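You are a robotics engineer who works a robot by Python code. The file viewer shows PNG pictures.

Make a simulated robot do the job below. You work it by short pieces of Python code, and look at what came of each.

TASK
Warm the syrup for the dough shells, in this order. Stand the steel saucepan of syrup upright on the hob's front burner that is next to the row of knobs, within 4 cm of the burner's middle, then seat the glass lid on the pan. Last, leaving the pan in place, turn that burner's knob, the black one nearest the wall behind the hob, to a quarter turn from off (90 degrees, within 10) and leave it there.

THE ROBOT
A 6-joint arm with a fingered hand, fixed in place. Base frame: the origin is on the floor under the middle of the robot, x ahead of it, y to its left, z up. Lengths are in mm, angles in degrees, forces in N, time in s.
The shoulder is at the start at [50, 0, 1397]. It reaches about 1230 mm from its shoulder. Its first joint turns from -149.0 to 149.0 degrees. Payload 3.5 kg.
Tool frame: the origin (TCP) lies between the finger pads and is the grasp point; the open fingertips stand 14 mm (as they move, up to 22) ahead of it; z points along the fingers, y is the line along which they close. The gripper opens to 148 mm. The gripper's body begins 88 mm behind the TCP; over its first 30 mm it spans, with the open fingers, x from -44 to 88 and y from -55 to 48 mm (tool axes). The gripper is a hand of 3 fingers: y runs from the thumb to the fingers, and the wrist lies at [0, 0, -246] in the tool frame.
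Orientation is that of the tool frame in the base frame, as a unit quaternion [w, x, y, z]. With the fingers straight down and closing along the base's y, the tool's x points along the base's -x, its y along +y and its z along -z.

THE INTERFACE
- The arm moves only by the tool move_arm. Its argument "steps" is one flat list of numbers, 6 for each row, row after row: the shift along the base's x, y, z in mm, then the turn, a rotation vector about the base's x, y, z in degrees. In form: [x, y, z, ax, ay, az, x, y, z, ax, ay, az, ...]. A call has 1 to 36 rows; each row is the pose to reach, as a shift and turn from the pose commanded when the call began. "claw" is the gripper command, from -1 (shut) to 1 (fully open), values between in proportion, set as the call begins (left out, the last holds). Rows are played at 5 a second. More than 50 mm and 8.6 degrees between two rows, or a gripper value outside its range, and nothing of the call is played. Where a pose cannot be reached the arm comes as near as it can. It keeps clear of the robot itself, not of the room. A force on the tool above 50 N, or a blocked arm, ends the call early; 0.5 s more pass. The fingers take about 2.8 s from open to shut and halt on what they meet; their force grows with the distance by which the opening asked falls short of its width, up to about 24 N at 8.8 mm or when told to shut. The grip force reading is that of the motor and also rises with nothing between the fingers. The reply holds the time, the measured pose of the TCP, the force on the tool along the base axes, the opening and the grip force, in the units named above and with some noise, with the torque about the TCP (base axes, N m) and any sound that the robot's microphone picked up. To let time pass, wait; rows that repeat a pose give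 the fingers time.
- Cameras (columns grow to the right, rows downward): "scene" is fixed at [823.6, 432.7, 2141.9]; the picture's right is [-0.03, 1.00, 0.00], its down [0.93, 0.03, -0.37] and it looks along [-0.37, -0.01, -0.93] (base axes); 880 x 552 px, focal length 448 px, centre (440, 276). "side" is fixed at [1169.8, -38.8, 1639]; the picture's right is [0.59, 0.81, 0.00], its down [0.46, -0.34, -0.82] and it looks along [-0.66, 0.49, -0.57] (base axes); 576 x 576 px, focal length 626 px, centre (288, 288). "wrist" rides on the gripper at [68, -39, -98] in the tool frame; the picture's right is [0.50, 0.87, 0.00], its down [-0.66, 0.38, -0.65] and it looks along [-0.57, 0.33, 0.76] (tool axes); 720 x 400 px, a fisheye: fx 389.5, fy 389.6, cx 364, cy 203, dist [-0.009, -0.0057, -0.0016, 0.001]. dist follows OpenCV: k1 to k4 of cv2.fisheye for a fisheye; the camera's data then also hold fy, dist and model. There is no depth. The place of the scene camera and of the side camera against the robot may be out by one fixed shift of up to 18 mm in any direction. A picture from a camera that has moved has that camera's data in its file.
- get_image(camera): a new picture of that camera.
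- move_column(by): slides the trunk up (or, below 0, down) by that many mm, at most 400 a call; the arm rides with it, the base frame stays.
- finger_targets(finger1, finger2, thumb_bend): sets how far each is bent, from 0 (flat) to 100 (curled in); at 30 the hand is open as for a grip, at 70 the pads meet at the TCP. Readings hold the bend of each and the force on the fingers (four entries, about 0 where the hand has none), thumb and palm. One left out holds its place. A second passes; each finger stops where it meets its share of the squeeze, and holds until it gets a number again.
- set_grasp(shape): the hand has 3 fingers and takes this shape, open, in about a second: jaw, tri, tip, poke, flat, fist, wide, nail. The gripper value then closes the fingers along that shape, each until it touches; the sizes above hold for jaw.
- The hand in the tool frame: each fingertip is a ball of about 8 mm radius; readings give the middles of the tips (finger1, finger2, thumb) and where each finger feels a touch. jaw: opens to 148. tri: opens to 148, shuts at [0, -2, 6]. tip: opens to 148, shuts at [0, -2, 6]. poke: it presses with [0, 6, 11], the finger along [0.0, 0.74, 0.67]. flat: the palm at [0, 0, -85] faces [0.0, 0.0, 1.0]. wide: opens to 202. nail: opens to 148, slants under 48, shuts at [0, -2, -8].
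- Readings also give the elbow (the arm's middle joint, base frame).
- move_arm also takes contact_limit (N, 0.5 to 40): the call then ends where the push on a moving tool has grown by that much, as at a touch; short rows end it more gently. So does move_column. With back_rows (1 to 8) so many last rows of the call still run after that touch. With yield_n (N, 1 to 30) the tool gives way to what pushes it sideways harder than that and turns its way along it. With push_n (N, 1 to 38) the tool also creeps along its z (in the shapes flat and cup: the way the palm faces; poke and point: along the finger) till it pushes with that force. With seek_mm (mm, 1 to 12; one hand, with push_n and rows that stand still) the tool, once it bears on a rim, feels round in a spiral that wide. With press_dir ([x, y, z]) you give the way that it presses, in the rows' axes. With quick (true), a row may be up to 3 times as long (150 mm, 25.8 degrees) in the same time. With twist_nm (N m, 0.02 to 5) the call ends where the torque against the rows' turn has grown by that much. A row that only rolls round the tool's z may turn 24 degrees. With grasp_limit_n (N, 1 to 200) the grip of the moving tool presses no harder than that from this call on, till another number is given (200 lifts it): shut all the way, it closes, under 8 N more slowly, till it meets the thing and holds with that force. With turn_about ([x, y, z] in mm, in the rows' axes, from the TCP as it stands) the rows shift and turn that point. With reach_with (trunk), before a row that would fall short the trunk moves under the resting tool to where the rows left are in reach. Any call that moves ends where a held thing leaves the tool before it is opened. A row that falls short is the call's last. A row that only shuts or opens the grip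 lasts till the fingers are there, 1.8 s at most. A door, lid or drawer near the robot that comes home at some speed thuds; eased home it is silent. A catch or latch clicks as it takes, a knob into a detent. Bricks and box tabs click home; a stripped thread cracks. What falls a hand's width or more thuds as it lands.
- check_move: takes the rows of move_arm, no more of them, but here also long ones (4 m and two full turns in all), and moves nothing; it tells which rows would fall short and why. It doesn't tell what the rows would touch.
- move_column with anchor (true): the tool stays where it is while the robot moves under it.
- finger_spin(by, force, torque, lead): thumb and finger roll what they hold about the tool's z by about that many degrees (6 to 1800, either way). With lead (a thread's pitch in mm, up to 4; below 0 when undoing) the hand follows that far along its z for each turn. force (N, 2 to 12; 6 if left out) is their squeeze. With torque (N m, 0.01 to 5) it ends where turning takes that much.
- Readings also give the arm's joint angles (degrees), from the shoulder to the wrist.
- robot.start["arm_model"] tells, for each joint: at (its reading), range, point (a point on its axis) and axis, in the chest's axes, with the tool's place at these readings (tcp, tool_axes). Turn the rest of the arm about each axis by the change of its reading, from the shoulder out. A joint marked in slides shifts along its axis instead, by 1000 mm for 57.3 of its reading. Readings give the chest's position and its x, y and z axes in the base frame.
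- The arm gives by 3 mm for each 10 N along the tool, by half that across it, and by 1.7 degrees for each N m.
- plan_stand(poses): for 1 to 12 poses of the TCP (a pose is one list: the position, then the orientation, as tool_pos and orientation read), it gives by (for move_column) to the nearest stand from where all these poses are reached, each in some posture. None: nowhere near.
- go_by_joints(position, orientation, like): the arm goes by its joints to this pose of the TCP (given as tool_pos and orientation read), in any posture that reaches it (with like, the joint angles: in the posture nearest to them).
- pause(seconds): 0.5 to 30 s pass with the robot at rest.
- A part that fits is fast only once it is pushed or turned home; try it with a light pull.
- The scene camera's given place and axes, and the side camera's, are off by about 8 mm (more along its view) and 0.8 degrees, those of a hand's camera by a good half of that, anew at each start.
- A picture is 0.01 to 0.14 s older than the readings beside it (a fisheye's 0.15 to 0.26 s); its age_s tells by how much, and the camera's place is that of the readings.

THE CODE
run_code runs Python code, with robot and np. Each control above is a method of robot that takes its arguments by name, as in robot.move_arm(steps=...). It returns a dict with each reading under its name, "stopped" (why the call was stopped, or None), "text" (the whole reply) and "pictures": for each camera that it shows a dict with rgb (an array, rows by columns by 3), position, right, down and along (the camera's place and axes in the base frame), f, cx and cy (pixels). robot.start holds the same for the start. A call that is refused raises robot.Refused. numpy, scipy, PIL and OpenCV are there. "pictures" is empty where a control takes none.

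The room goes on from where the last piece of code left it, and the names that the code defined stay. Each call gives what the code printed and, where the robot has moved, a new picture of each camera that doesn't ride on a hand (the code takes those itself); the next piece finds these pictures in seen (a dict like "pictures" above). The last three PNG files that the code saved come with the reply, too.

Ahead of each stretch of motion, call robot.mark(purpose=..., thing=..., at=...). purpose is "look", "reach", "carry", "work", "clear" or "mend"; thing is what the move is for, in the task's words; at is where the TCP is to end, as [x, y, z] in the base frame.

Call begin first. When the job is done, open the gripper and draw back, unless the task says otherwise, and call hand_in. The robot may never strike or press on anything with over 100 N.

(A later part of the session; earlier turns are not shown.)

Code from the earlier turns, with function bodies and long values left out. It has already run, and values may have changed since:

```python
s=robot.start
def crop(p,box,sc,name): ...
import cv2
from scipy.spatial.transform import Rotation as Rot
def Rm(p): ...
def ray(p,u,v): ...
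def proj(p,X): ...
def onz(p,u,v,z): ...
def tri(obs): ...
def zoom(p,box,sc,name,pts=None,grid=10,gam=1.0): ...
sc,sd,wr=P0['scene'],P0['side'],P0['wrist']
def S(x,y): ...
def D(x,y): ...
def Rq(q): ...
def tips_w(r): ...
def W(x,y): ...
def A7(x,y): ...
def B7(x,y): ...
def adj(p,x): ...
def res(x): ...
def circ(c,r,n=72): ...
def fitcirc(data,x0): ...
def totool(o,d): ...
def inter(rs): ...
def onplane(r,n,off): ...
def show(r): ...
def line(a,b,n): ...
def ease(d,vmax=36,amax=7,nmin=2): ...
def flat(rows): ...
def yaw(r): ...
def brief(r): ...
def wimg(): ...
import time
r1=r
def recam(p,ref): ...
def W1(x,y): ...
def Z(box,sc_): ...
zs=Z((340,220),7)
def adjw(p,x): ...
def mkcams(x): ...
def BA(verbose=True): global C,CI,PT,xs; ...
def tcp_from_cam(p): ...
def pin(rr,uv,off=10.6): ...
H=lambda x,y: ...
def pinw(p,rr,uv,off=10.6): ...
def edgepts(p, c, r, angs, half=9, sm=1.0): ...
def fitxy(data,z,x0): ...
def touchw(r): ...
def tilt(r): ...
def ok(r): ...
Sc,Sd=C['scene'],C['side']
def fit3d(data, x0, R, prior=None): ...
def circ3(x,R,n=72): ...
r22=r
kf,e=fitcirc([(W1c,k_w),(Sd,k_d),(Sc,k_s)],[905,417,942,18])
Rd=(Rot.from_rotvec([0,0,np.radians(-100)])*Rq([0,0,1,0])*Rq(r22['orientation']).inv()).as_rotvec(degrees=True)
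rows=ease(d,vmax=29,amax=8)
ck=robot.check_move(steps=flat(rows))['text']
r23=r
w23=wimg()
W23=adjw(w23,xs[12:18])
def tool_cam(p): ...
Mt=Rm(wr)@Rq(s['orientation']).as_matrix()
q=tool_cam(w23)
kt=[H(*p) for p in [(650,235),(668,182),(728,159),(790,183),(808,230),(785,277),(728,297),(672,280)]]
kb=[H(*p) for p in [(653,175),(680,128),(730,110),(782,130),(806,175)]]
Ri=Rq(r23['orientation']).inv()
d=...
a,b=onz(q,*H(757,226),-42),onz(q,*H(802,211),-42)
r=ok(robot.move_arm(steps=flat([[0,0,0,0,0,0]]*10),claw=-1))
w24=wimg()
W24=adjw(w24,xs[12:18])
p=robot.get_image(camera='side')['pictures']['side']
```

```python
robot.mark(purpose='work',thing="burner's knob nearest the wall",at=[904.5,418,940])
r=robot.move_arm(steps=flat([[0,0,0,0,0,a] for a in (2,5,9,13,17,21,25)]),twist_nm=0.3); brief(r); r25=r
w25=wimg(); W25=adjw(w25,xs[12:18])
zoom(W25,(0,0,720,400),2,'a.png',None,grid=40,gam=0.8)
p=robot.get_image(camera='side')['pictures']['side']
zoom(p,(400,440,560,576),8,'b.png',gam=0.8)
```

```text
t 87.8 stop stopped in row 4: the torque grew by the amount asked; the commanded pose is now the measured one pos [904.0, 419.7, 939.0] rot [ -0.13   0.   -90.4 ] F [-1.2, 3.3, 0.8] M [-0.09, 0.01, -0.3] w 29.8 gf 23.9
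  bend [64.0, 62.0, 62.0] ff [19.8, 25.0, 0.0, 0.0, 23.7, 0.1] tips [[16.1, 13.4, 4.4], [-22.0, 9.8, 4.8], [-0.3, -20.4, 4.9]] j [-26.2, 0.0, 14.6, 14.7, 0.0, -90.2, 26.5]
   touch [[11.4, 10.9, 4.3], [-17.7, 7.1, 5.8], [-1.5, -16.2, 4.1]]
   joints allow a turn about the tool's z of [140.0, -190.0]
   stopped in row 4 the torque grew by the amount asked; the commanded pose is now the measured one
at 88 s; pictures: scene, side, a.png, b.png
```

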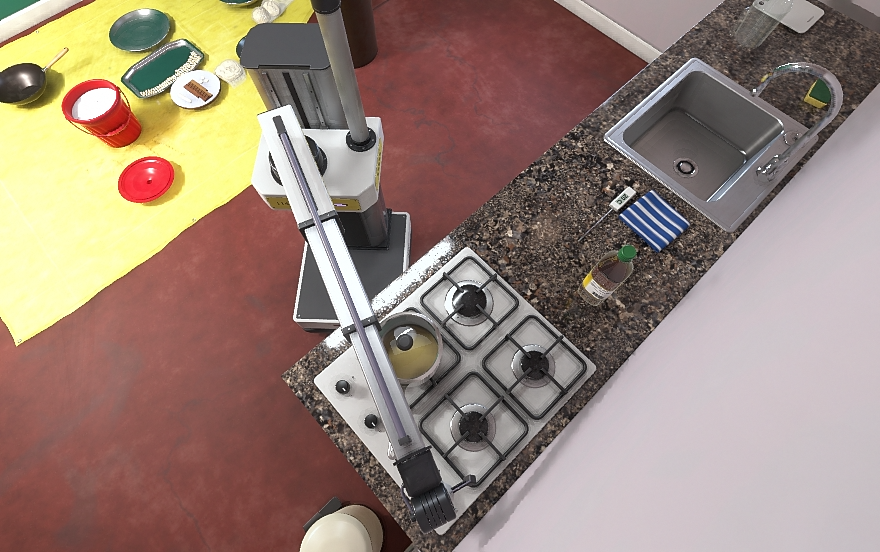

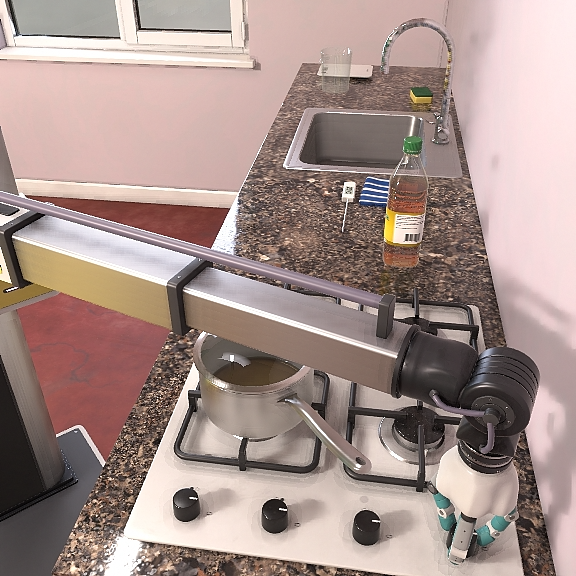

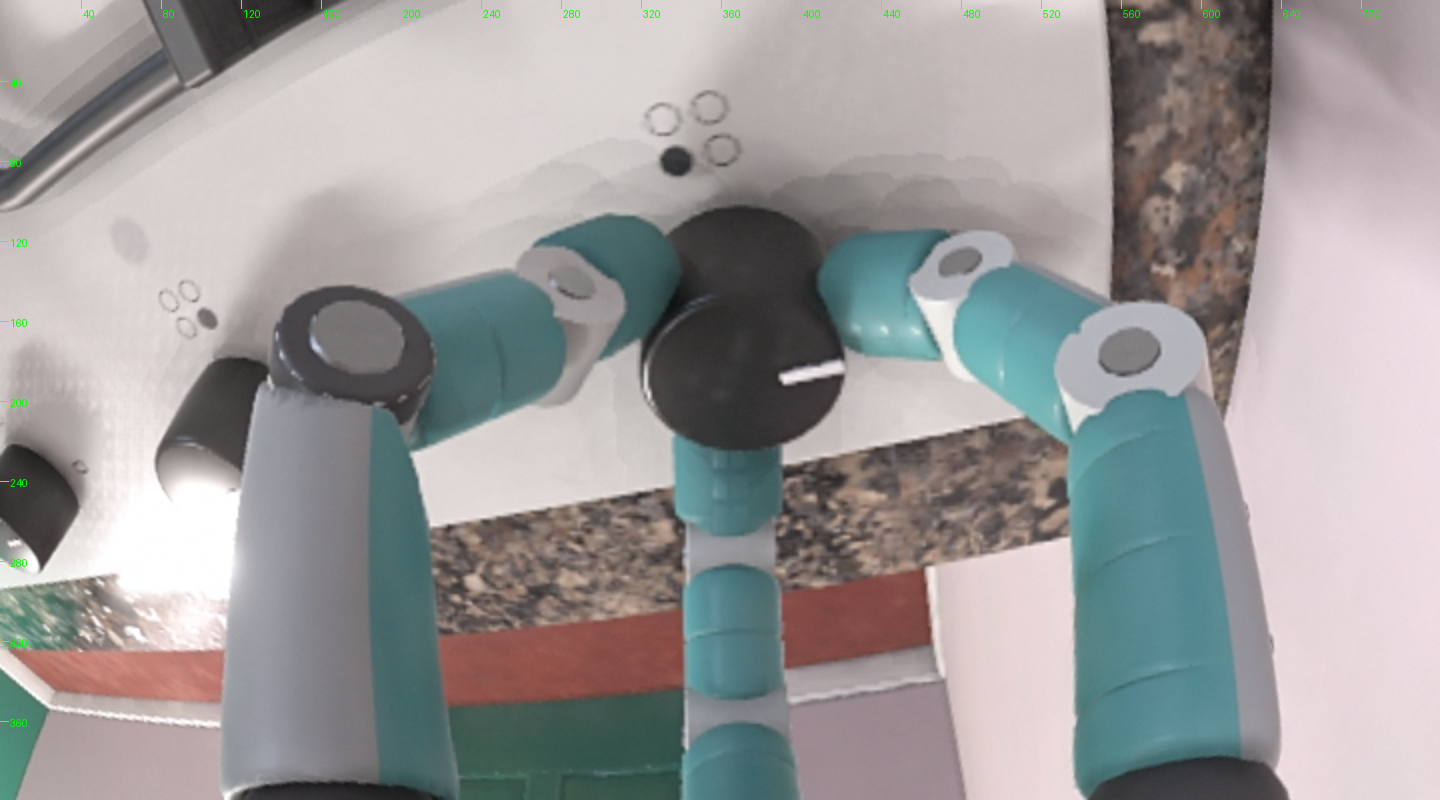

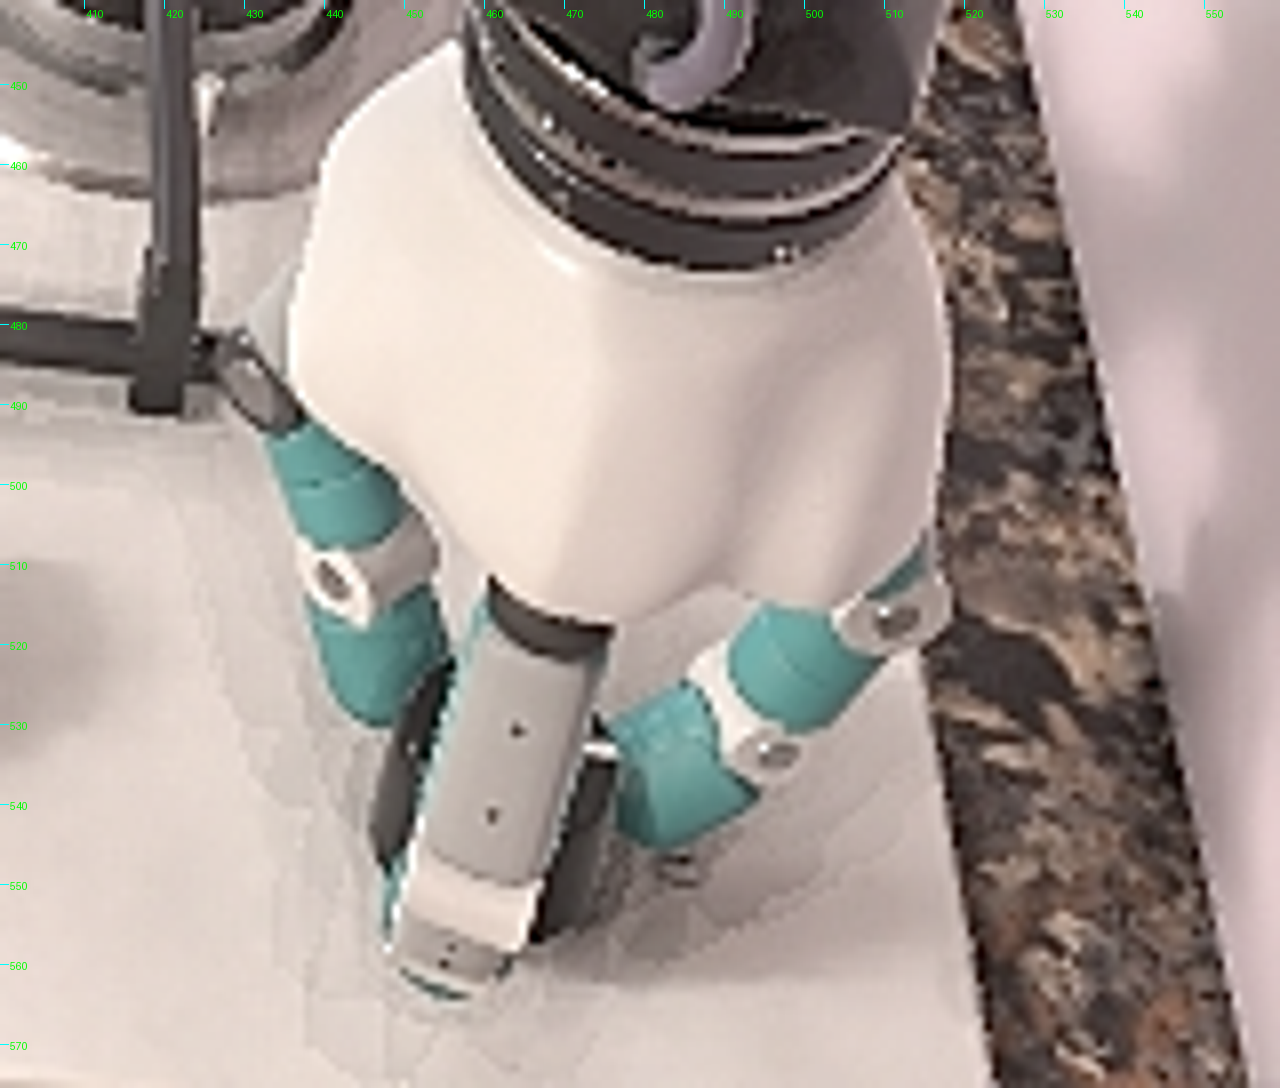

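```python
zoom(recam(seen['scene'],Sc),(430,455,510,535),12,'a.png',gam=0.7)
# camera block extent from the earlier side and scene pictures
for uv in [(468,477),(474,476),(477,483),(471,486)]:
    X=onz(Sc,*uv,1045); print(X,np.hypot(*(X[:2]-[904,419])))
o=np.array(r1['tool_pos'])
n=np.array([np.cos(np.radians(318)),np.sin(np.radians(318)),0])
for uv in [zs(65,140),zs(120,70),zs(155,245),zs(215,200)]:
    X=onplane(ray(Sd,*uv),n,o@n); print('side',np.hypot(*(X[:2]-o[:2])),X[2]-o[2])
print('wall',[ (onz(Sc,u,v,910)[:2].sum()-904.5-418)/2**.5 for u,v in [S(610,1288),S(1280,545)]])
```

```text
[ 857.06  495.77 1045.  ] 89.98407918029963
[ 854.57  509.24 1045.  ] 102.89087785371379
[ 868.68  516.   1045.  ] 103.23201038297579
[ 875.2   502.62 1045.  ] 88.44154213767976
side 103.03589828610025 114.0653457099595
side 94.51715788543112 128.02039799703994
side 86.60594301141906 94.08507130585599
side 76.98767271797628 103.57955531455332
wall [np.float64(120.4856675490137), np.float64(116.28761394482393)]
at 88 s; pictures: a.png
```

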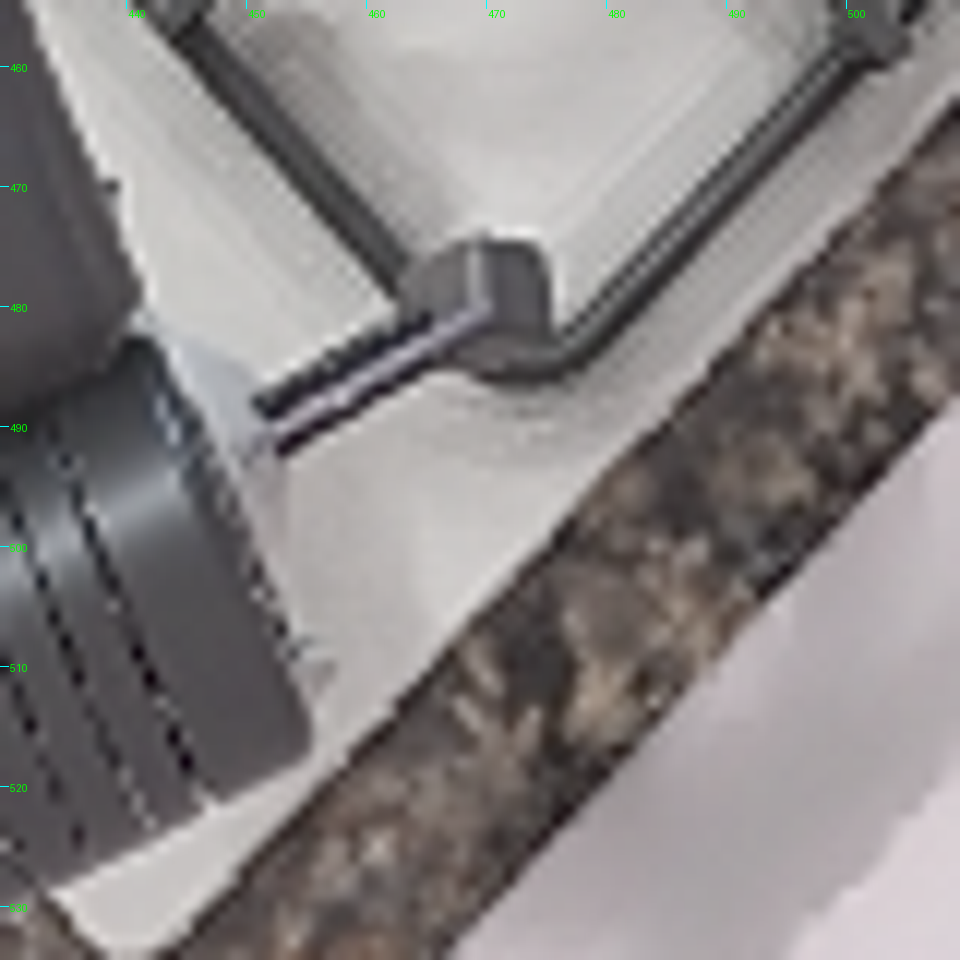

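```python
r=robot.move_arm(steps=flat([[0.3*min(1,-a/9),-1.0*min(1,-a/9),0,0,0,a] for a in (-3,-7,-11,-15,-19,-23,-27)]),twist_nm=0.55); brief(r); r26=r
w26=wimg(); W26=adjw(w26,xs[12:18])
zoom(W26,(0,0,720,400),2,'a.png',None,grid=40,gam=0.8)
p=robot.get_image(camera='side')['pictures']['side']
zoom(p,(400,440,560,576),8,'b.png',gam=0.8)
```

```text
t 89.7 stop None pos [903.8, 416.6, 939.8] rot [  -0.14    0.41 -116.81] F [-4.0, -2.7, -0.3] M [0.02, -0.05, 0.04] w 29.8 gf 24.5
  bend [62.0, 64.0, 62.0] ff [23.2, 20.4, 0.0, 0.0, 21.3, 0.0] tips [[20.8, 9.4, 5.4], [-17.1, 13.3, 5.4], [-0.3, -20.4, 4.9]] j [-25.9, 0.0, 14.6, 14.6, 0.4, -90.3, 52.8]
   touch [[17.3, 8.0, 5.8], [-12.1, 11.3, 3.7], [0.1, -15.7, 5.2]]
   joints allow a turn about the tool's z of [120.0, -220.0]
at 90 s; pictures: scene, side, a.png, b.png
```

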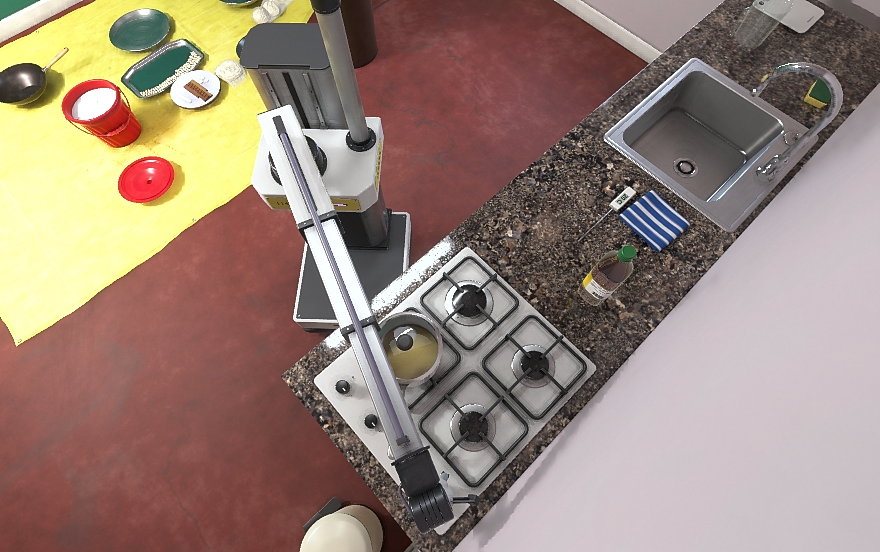

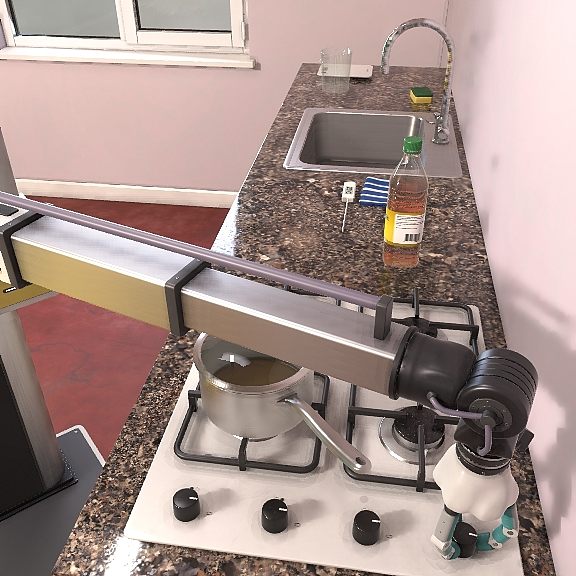

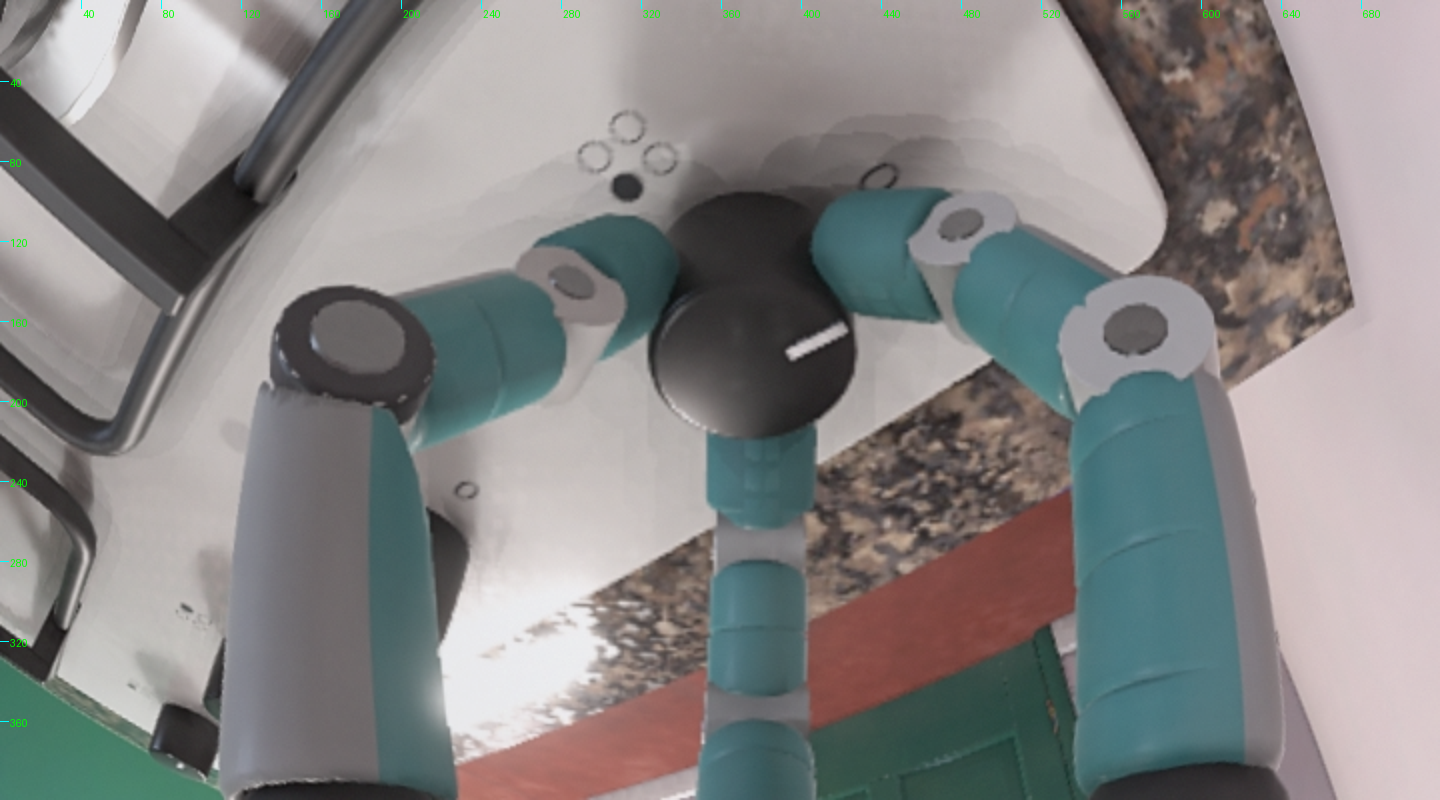

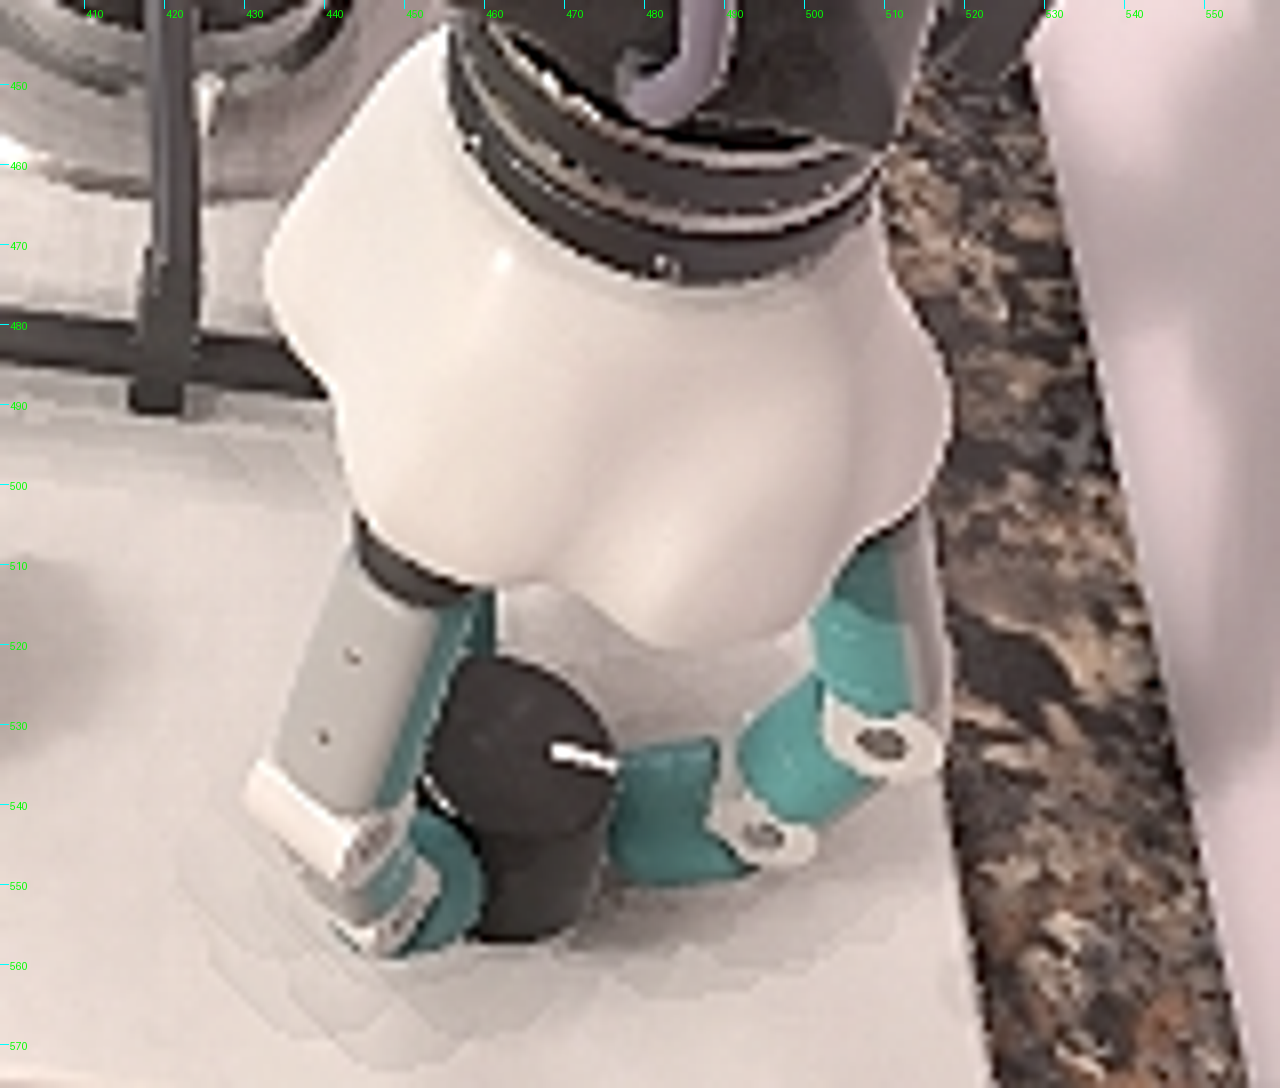

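```python
def markang(p,guess,z=944.0,rad=22):
    g=p['rgb'].astype(float).mean(2); u0,v0=guess
    yy,xx=np.mgrid[:g.shape[0],:g.shape[1]]
    lab=cv2.connectedComponents(((g>150)&(np.hypot(xx-u0,yy-v0)<rad)).astype(np.uint8))[1]
    mk=lab==lab[int(round(v0)),int(round(u0))]
    P=np.array([onz(p,u,v,z)[:2] for v,u in zip(*np.nonzero(mk))]); c=P.mean(0)
    w_,V=np.linalg.eigh(np.cov(P.T)); a=V[:,1]
    if a@(c-[904.7,418])<0: a=-a
    return round(np.degrees(np.arctan2(a[1],a[0])),1),len(P)
def ang2(p,a,b,z=944.):
    A,B=onz(p,*a,z),onz(p,*b,z); return round(np.degrees(np.arctan2(*(B-A)[1::-1])),1)
print('off',markang(W23,H(779,218),rad=10),markang(W24,H(812,354),rad=14),ang2(W24,H(782,364),H(843,344)))
print('now',markang(W26,H(816,341),rad=14),ang2(W26,H(789,354),H(845,328)))
a0=markang(W24,H(812,354),rad=14)[0]; a1=markang(W26,H(816,341),rad=14)[0]
rem=90-(a0-a1); print(rem)
rows=ease([0,0,0,0,0,-rem],amax=6)
ck=robot.check_move(steps=flat(rows))['text']; print(len(rows),ck)
assert ck.startswith('every') and 70<rem<88
r=robot.move_arm(steps=flat(rows),twist_nm=0.35); brief(r); r27=r
w27=wimg(); W27=adjw(w27,xs[12:18])
zoom(W27,(0,0,720,400),2,'a.png',None,grid=40,gam=0.8)
p=robot.get_image(camera='side')['pictures']['side']
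zoom(p,(400,440,560,576),8,'b.png',gam=0.8)
```

```text
off (np.float64(44.4), 93) (np.float64(45.1), 136) 43.0
now (np.float64(35.7), 117) 34.0
80.6
17 every row is in reach
fingertips at the last pose, as now bent (base frame): [[921.0, 403.0, 933.0], [884.0, 411.0, 934.0], [910.0, 438.0, 934.0]]
t 93.4 stop None pos [904.2, 419.5, 939.9] rot [ -0.    -0.33 162.51] F [1.3, 3.8, 2.6] M [0.02, 0.02, 0.02] w 30.0 gf 23.5
  bend [63.0, 63.0, 62.0] ff [22.4, 23.5, 0.1, 0.0, 20.9, 0.0] tips [[19.2, 11.6, 5.5], [-19.5, 12.2, 5.0], [0.7, -19.8, 5.2]] j [-26.1, 0.0, 14.6, 14.7, 0.2, -89.9, 133.6]
   touch [[14.8, 9.7, 6.1], [-15.1, 10.6, 5.0], [0.1, -16.3, 5.0]]
   joints allow a turn about the tool's z of [30.0, -300.0]
   heard click
at 93 s; pictures: scene, side, a.png, b.png
```

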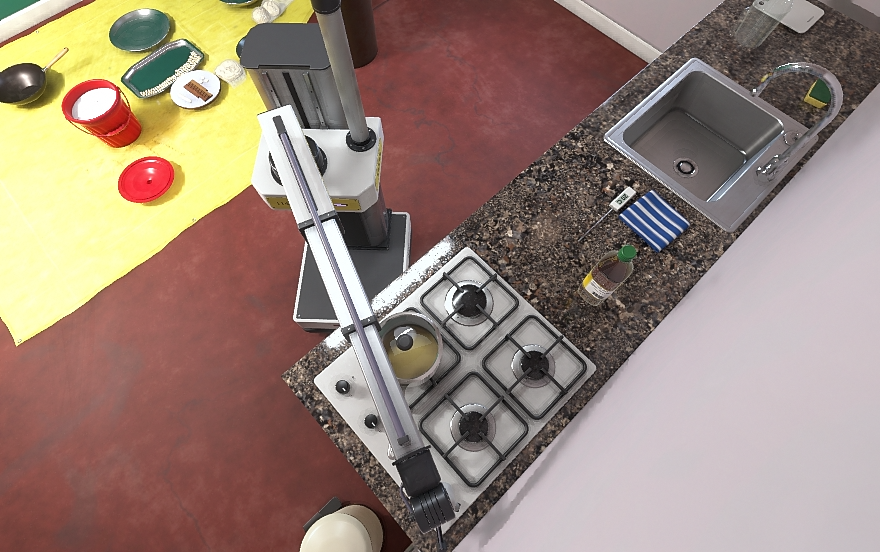

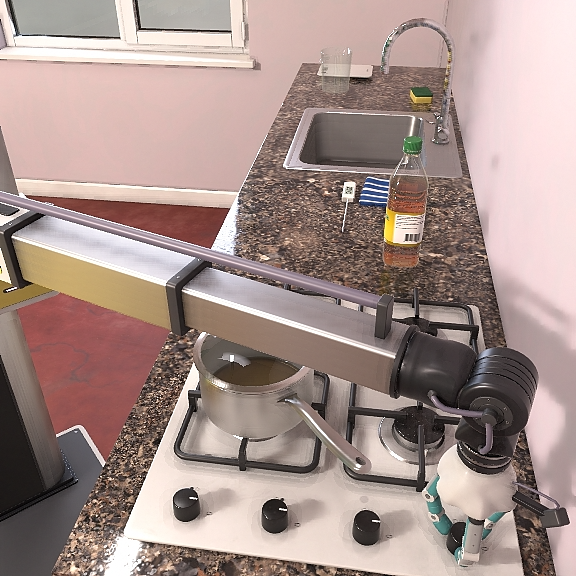

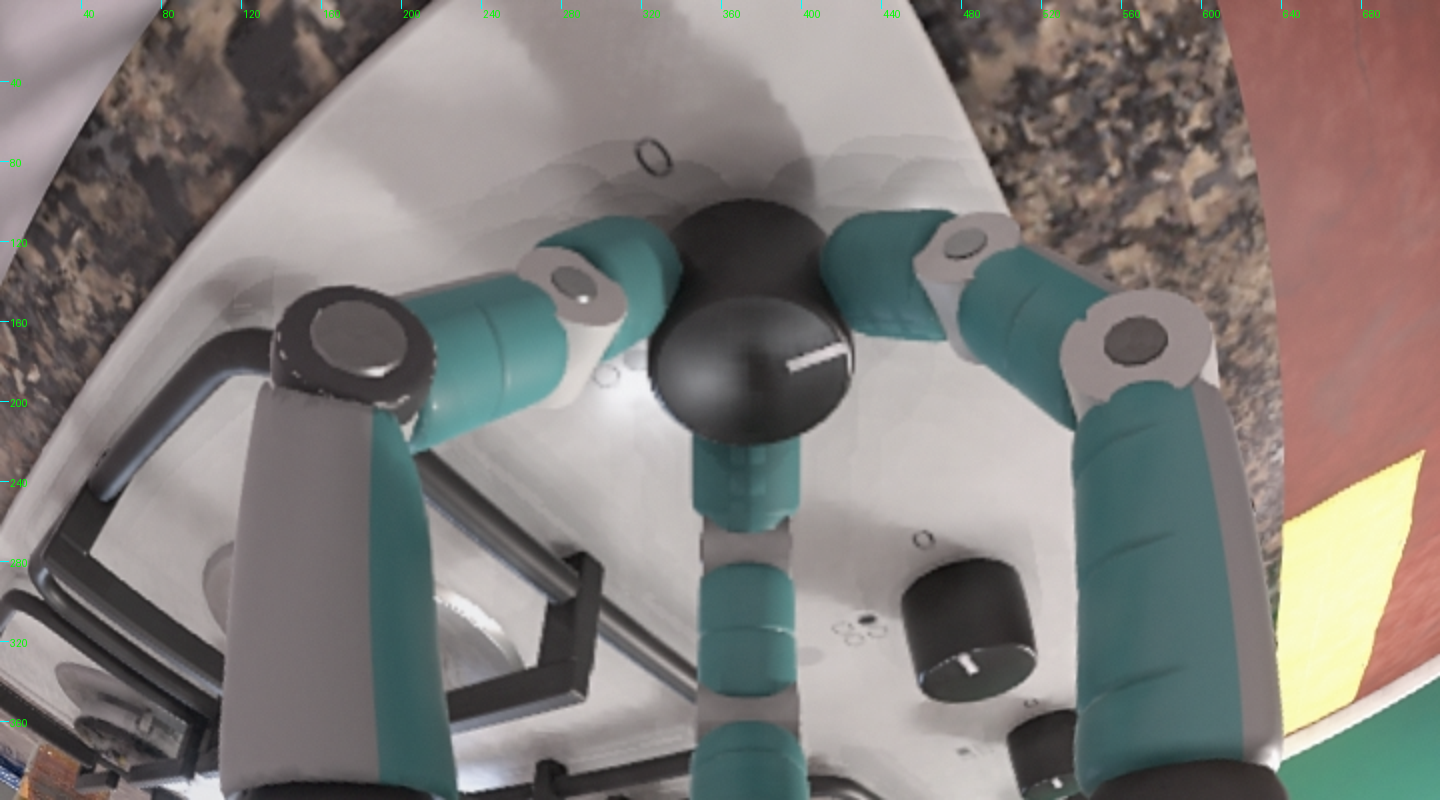

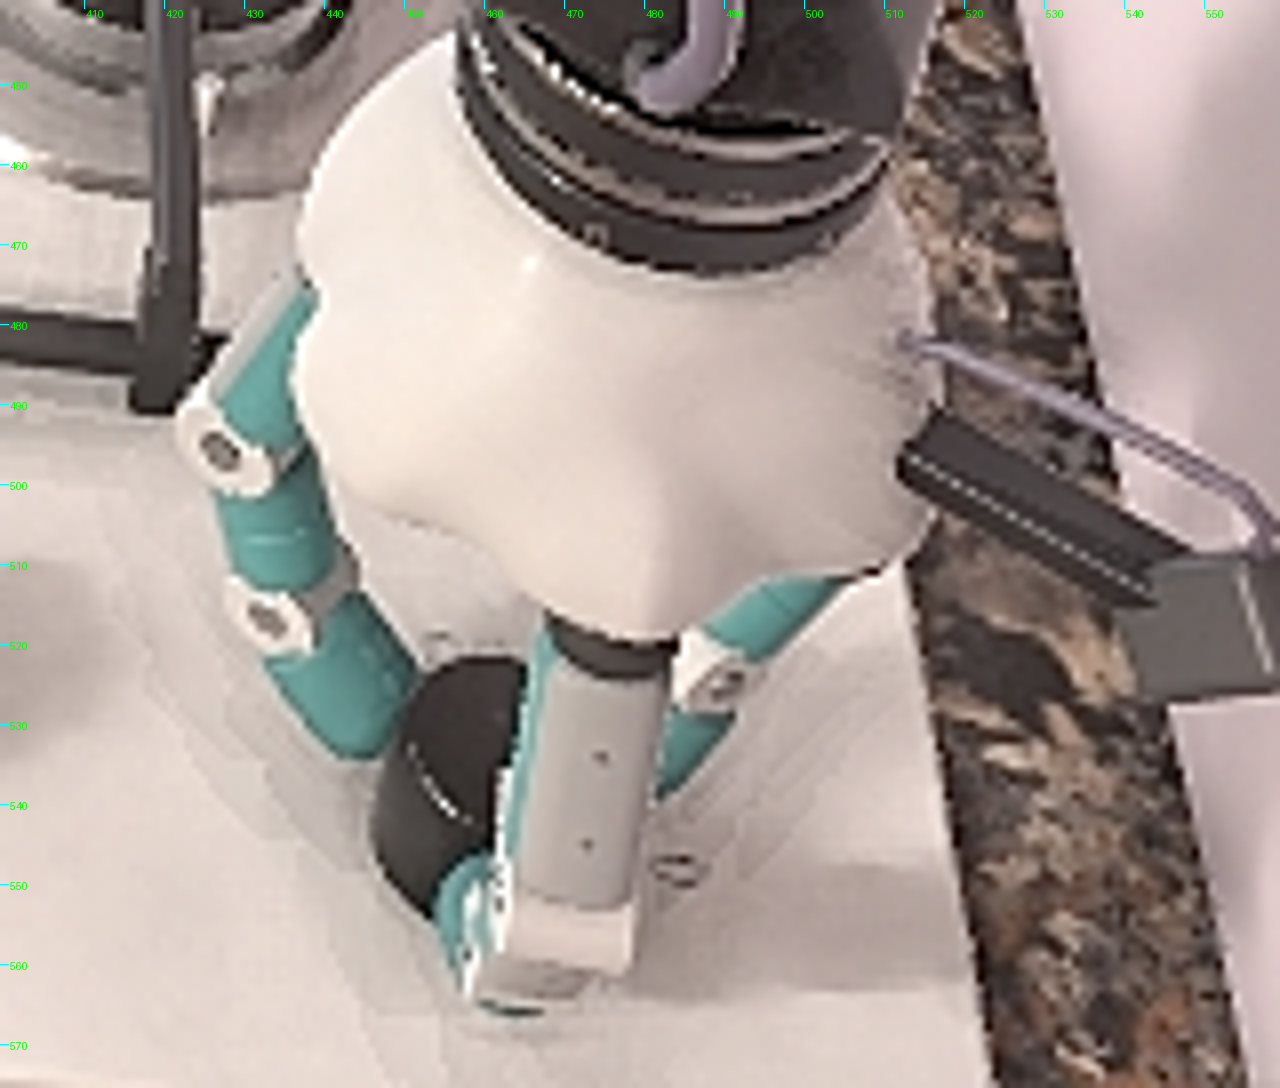

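```python
a2=markang(W27,H(817,357),rad=14); print(a2,ang2(W27,H(788,367),H(845,347)),'turned',a0-a2[0])
# check against the hob's own axis: the line from this knob's 0 to the next knob's 0
print(ang2(W27,H(924,539),H(653,157),z=915))
```

```text
(np.float64(-52.1), 131) -53.2 turned 97.2
44.0
at 93 s; pictures: none, as the robot has not moved
```

```python
r=robot.move_arm(steps=flat([[0,-0.7*a/8,0,0,0,a] for a in (2,5,7,8,8)]),twist_nm=0.3); brief(r); r28=r
w28=wimg(); W28=adjw(w28,xs[12:18])
a3=markang(W28,H(817,359),rad=14); print(a3,'turned',a0-a3[0])
zoom(W28,(250,40,500,280),4,'a.png',None,grid=40,gam=0.8)
```

```text
t 94.5 stop None pos [904.1, 419.5, 939.9] rot [ -0.17  -0.51 170.02] F [1.3, 4.0, 2.1] M [-0.02, 0.01, -0.01] w 30.0 gf 23.7
  bend [63.0, 63.0, 62.0] ff [22.0, 23.6, 0.1, 0.0, 21.2, 0.1] tips [[19.2, 11.6, 5.5], [-19.5, 12.2, 5.0], [0.2, -20.9, 5.7]] j [-26.0, 0.0, 14.6, 14.6, 0.2, -89.7, 126.1]
   touch [[14.6, 10.1, 5.6], [-15.1, 9.9, 5.1], [0.1, -15.6, 4.4]]
   joints allow a turn about the tool's z of [40.0, -290.0]
(np.float64(-45.1), 147) turned 90.2
at 95 s; pictures: scene, side, a.png
```

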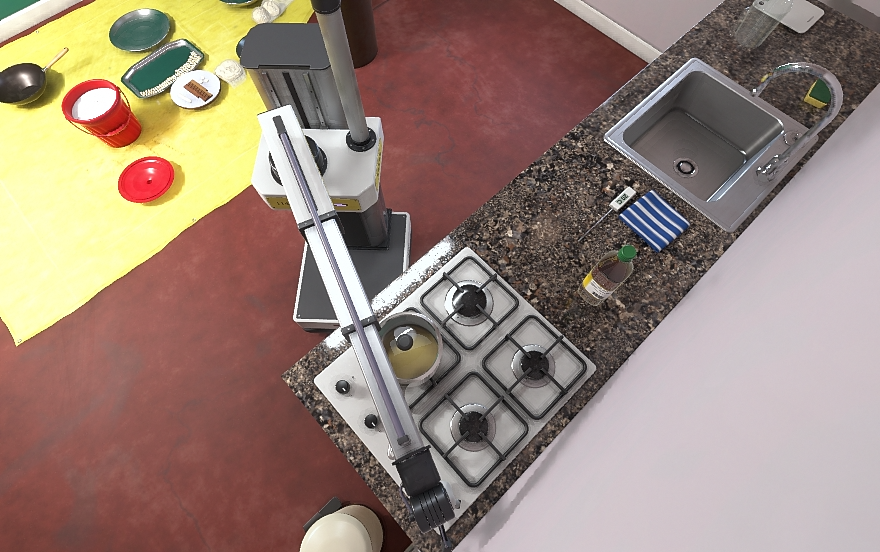

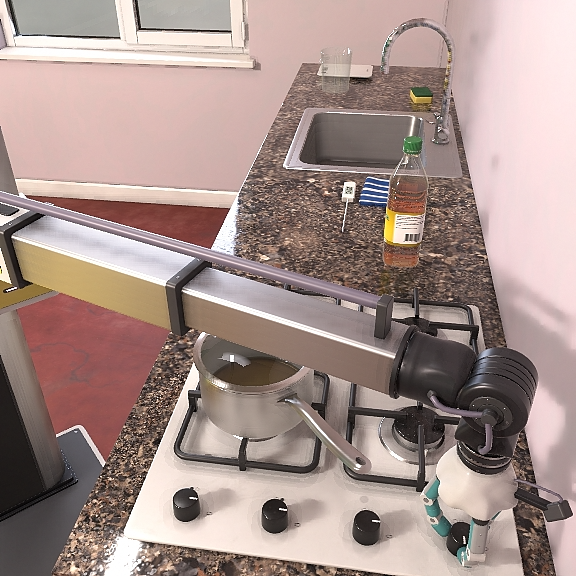

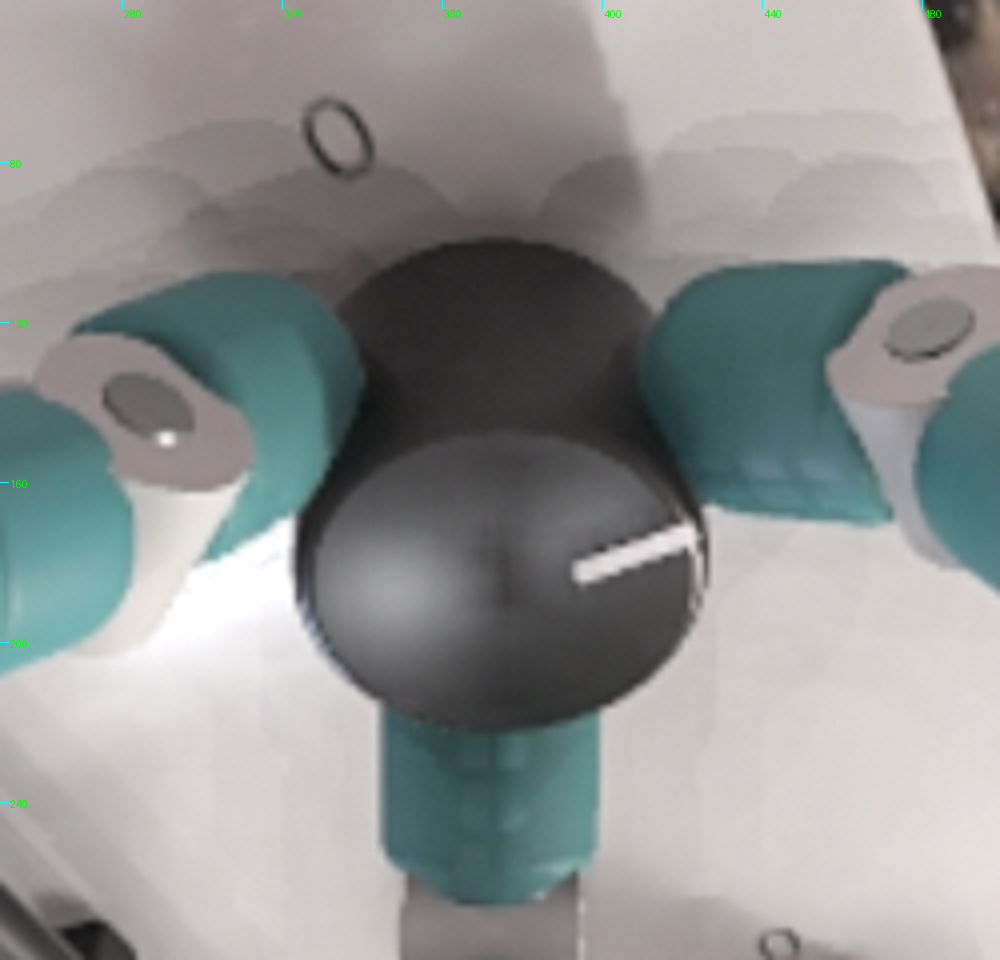

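```python
robot.mark(purpose='clear',thing="burner's knob nearest the wall",at=[720,60,1150])
r=ok(robot.move_arm(steps=flat([[0,0,0,0,0,0]]*5),claw=-0.3))
assert max(r['finger forces'])<1 and r['width']>58
w29=wimg(); W29=adjw(w29,xs[12:18])
try: print('released',a0-markang(W29,H(817,359),rad=14)[0])
except Exception as e: print(e)
r=ok(robot.move_column(by=210))
rows=ease([720-904,60-419,0,0,0,0],vmax=32)
ck=robot.check_move(steps=flat(rows))['text']; print(ck)
assert ck.startswith('every')
r=ok(robot.move_arm(steps=flat(rows),claw=0.47))
pe=recam(robot.get_image(camera='side')['pictures']['side'],Sd)
qe=recam(robot.get_image(camera='scene')['pictures']['scene'],Sc)
zoom(pe,(150,290,520,576),4,'a.png')
zoom(qe,(320,290,500,520),6,'b.png',proj(Sc,[[565,337.3,1096]]))
zoom(pe,(430,505,500,570),14,'c.png')
```

```text
t 97.8 stop None pos [902.4, 421.0, 940.2] rot [ -0.17  -0.34 170.13] F [0.5, 0.1, 0.0] M [-0.02, 0.0, -0.01] w 70.8 gf 0.1
  bend [51.0, 51.0, 51.0] ff [0.1, 0.0, 0.1, 0.1, 0.0, 0.1] tips [[37.6, 21.7, 6.6], [-36.3, 21.8, 5.7], [0.1, -43.0, 5.7]] j [-26.1, 0.0, 14.6, 14.7, 0.2, -89.8, 126.0]
   mean force [0.0, 0.28, 0.16]
   joints allow a turn about the tool's z of [40.0, -290.0]
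released 90.1
t 100.7 stop None pos [904.7, 420.7, 1148.6] rot [ -0.17  -0.34 170.13] F [0.0, 0.1, 0.3] M [-0.02, 0.01, -0.02] w 70.8 gf 0.0
  bend [51.0, 51.0, 51.0] ff [0.1, 0.1, 0.1, 0.0, 0.0, 0.1] tips [[37.6, 21.7, 6.6], [-36.3, 21.8, 5.7], [0.1, -43.0, 5.7]] j [-26.1, 0.0, 14.6, 14.7, 0.2, -89.8, 126.0]
every row is in reach
fingertips at the last pose, as now bent (base frame): [[753.0, 33.0, 1143.0], [680.0, 45.0, 1143.0], [728.0, 103.0, 1144.0]]
t 104.2 stop None pos [721.1, 58.7, 1150.1] rot [ -0.17  -0.34 170.13] F [-0.6, -0.7, -0.7] M [-0.02, 0.02, 0.01] w 147.8 gf 0.1
  bend [29.0, 29.0, 30.0] ff [0.1, 0.1, 0.0, 0.1, 0.0, 0.0] tips [[70.4, 42.0, 5.7], [-71.4, 40.8, 5.1], [0.4, -82.6, 6.6]] j [-4.9, 0.0, 6.6, 6.7, 0.3, -89.8, 104.8]
   joints allow a turn about the tool's z of [60.0, -270.0]
at 104 s; pictures: scene, side, a.png, b.png, c.png
```

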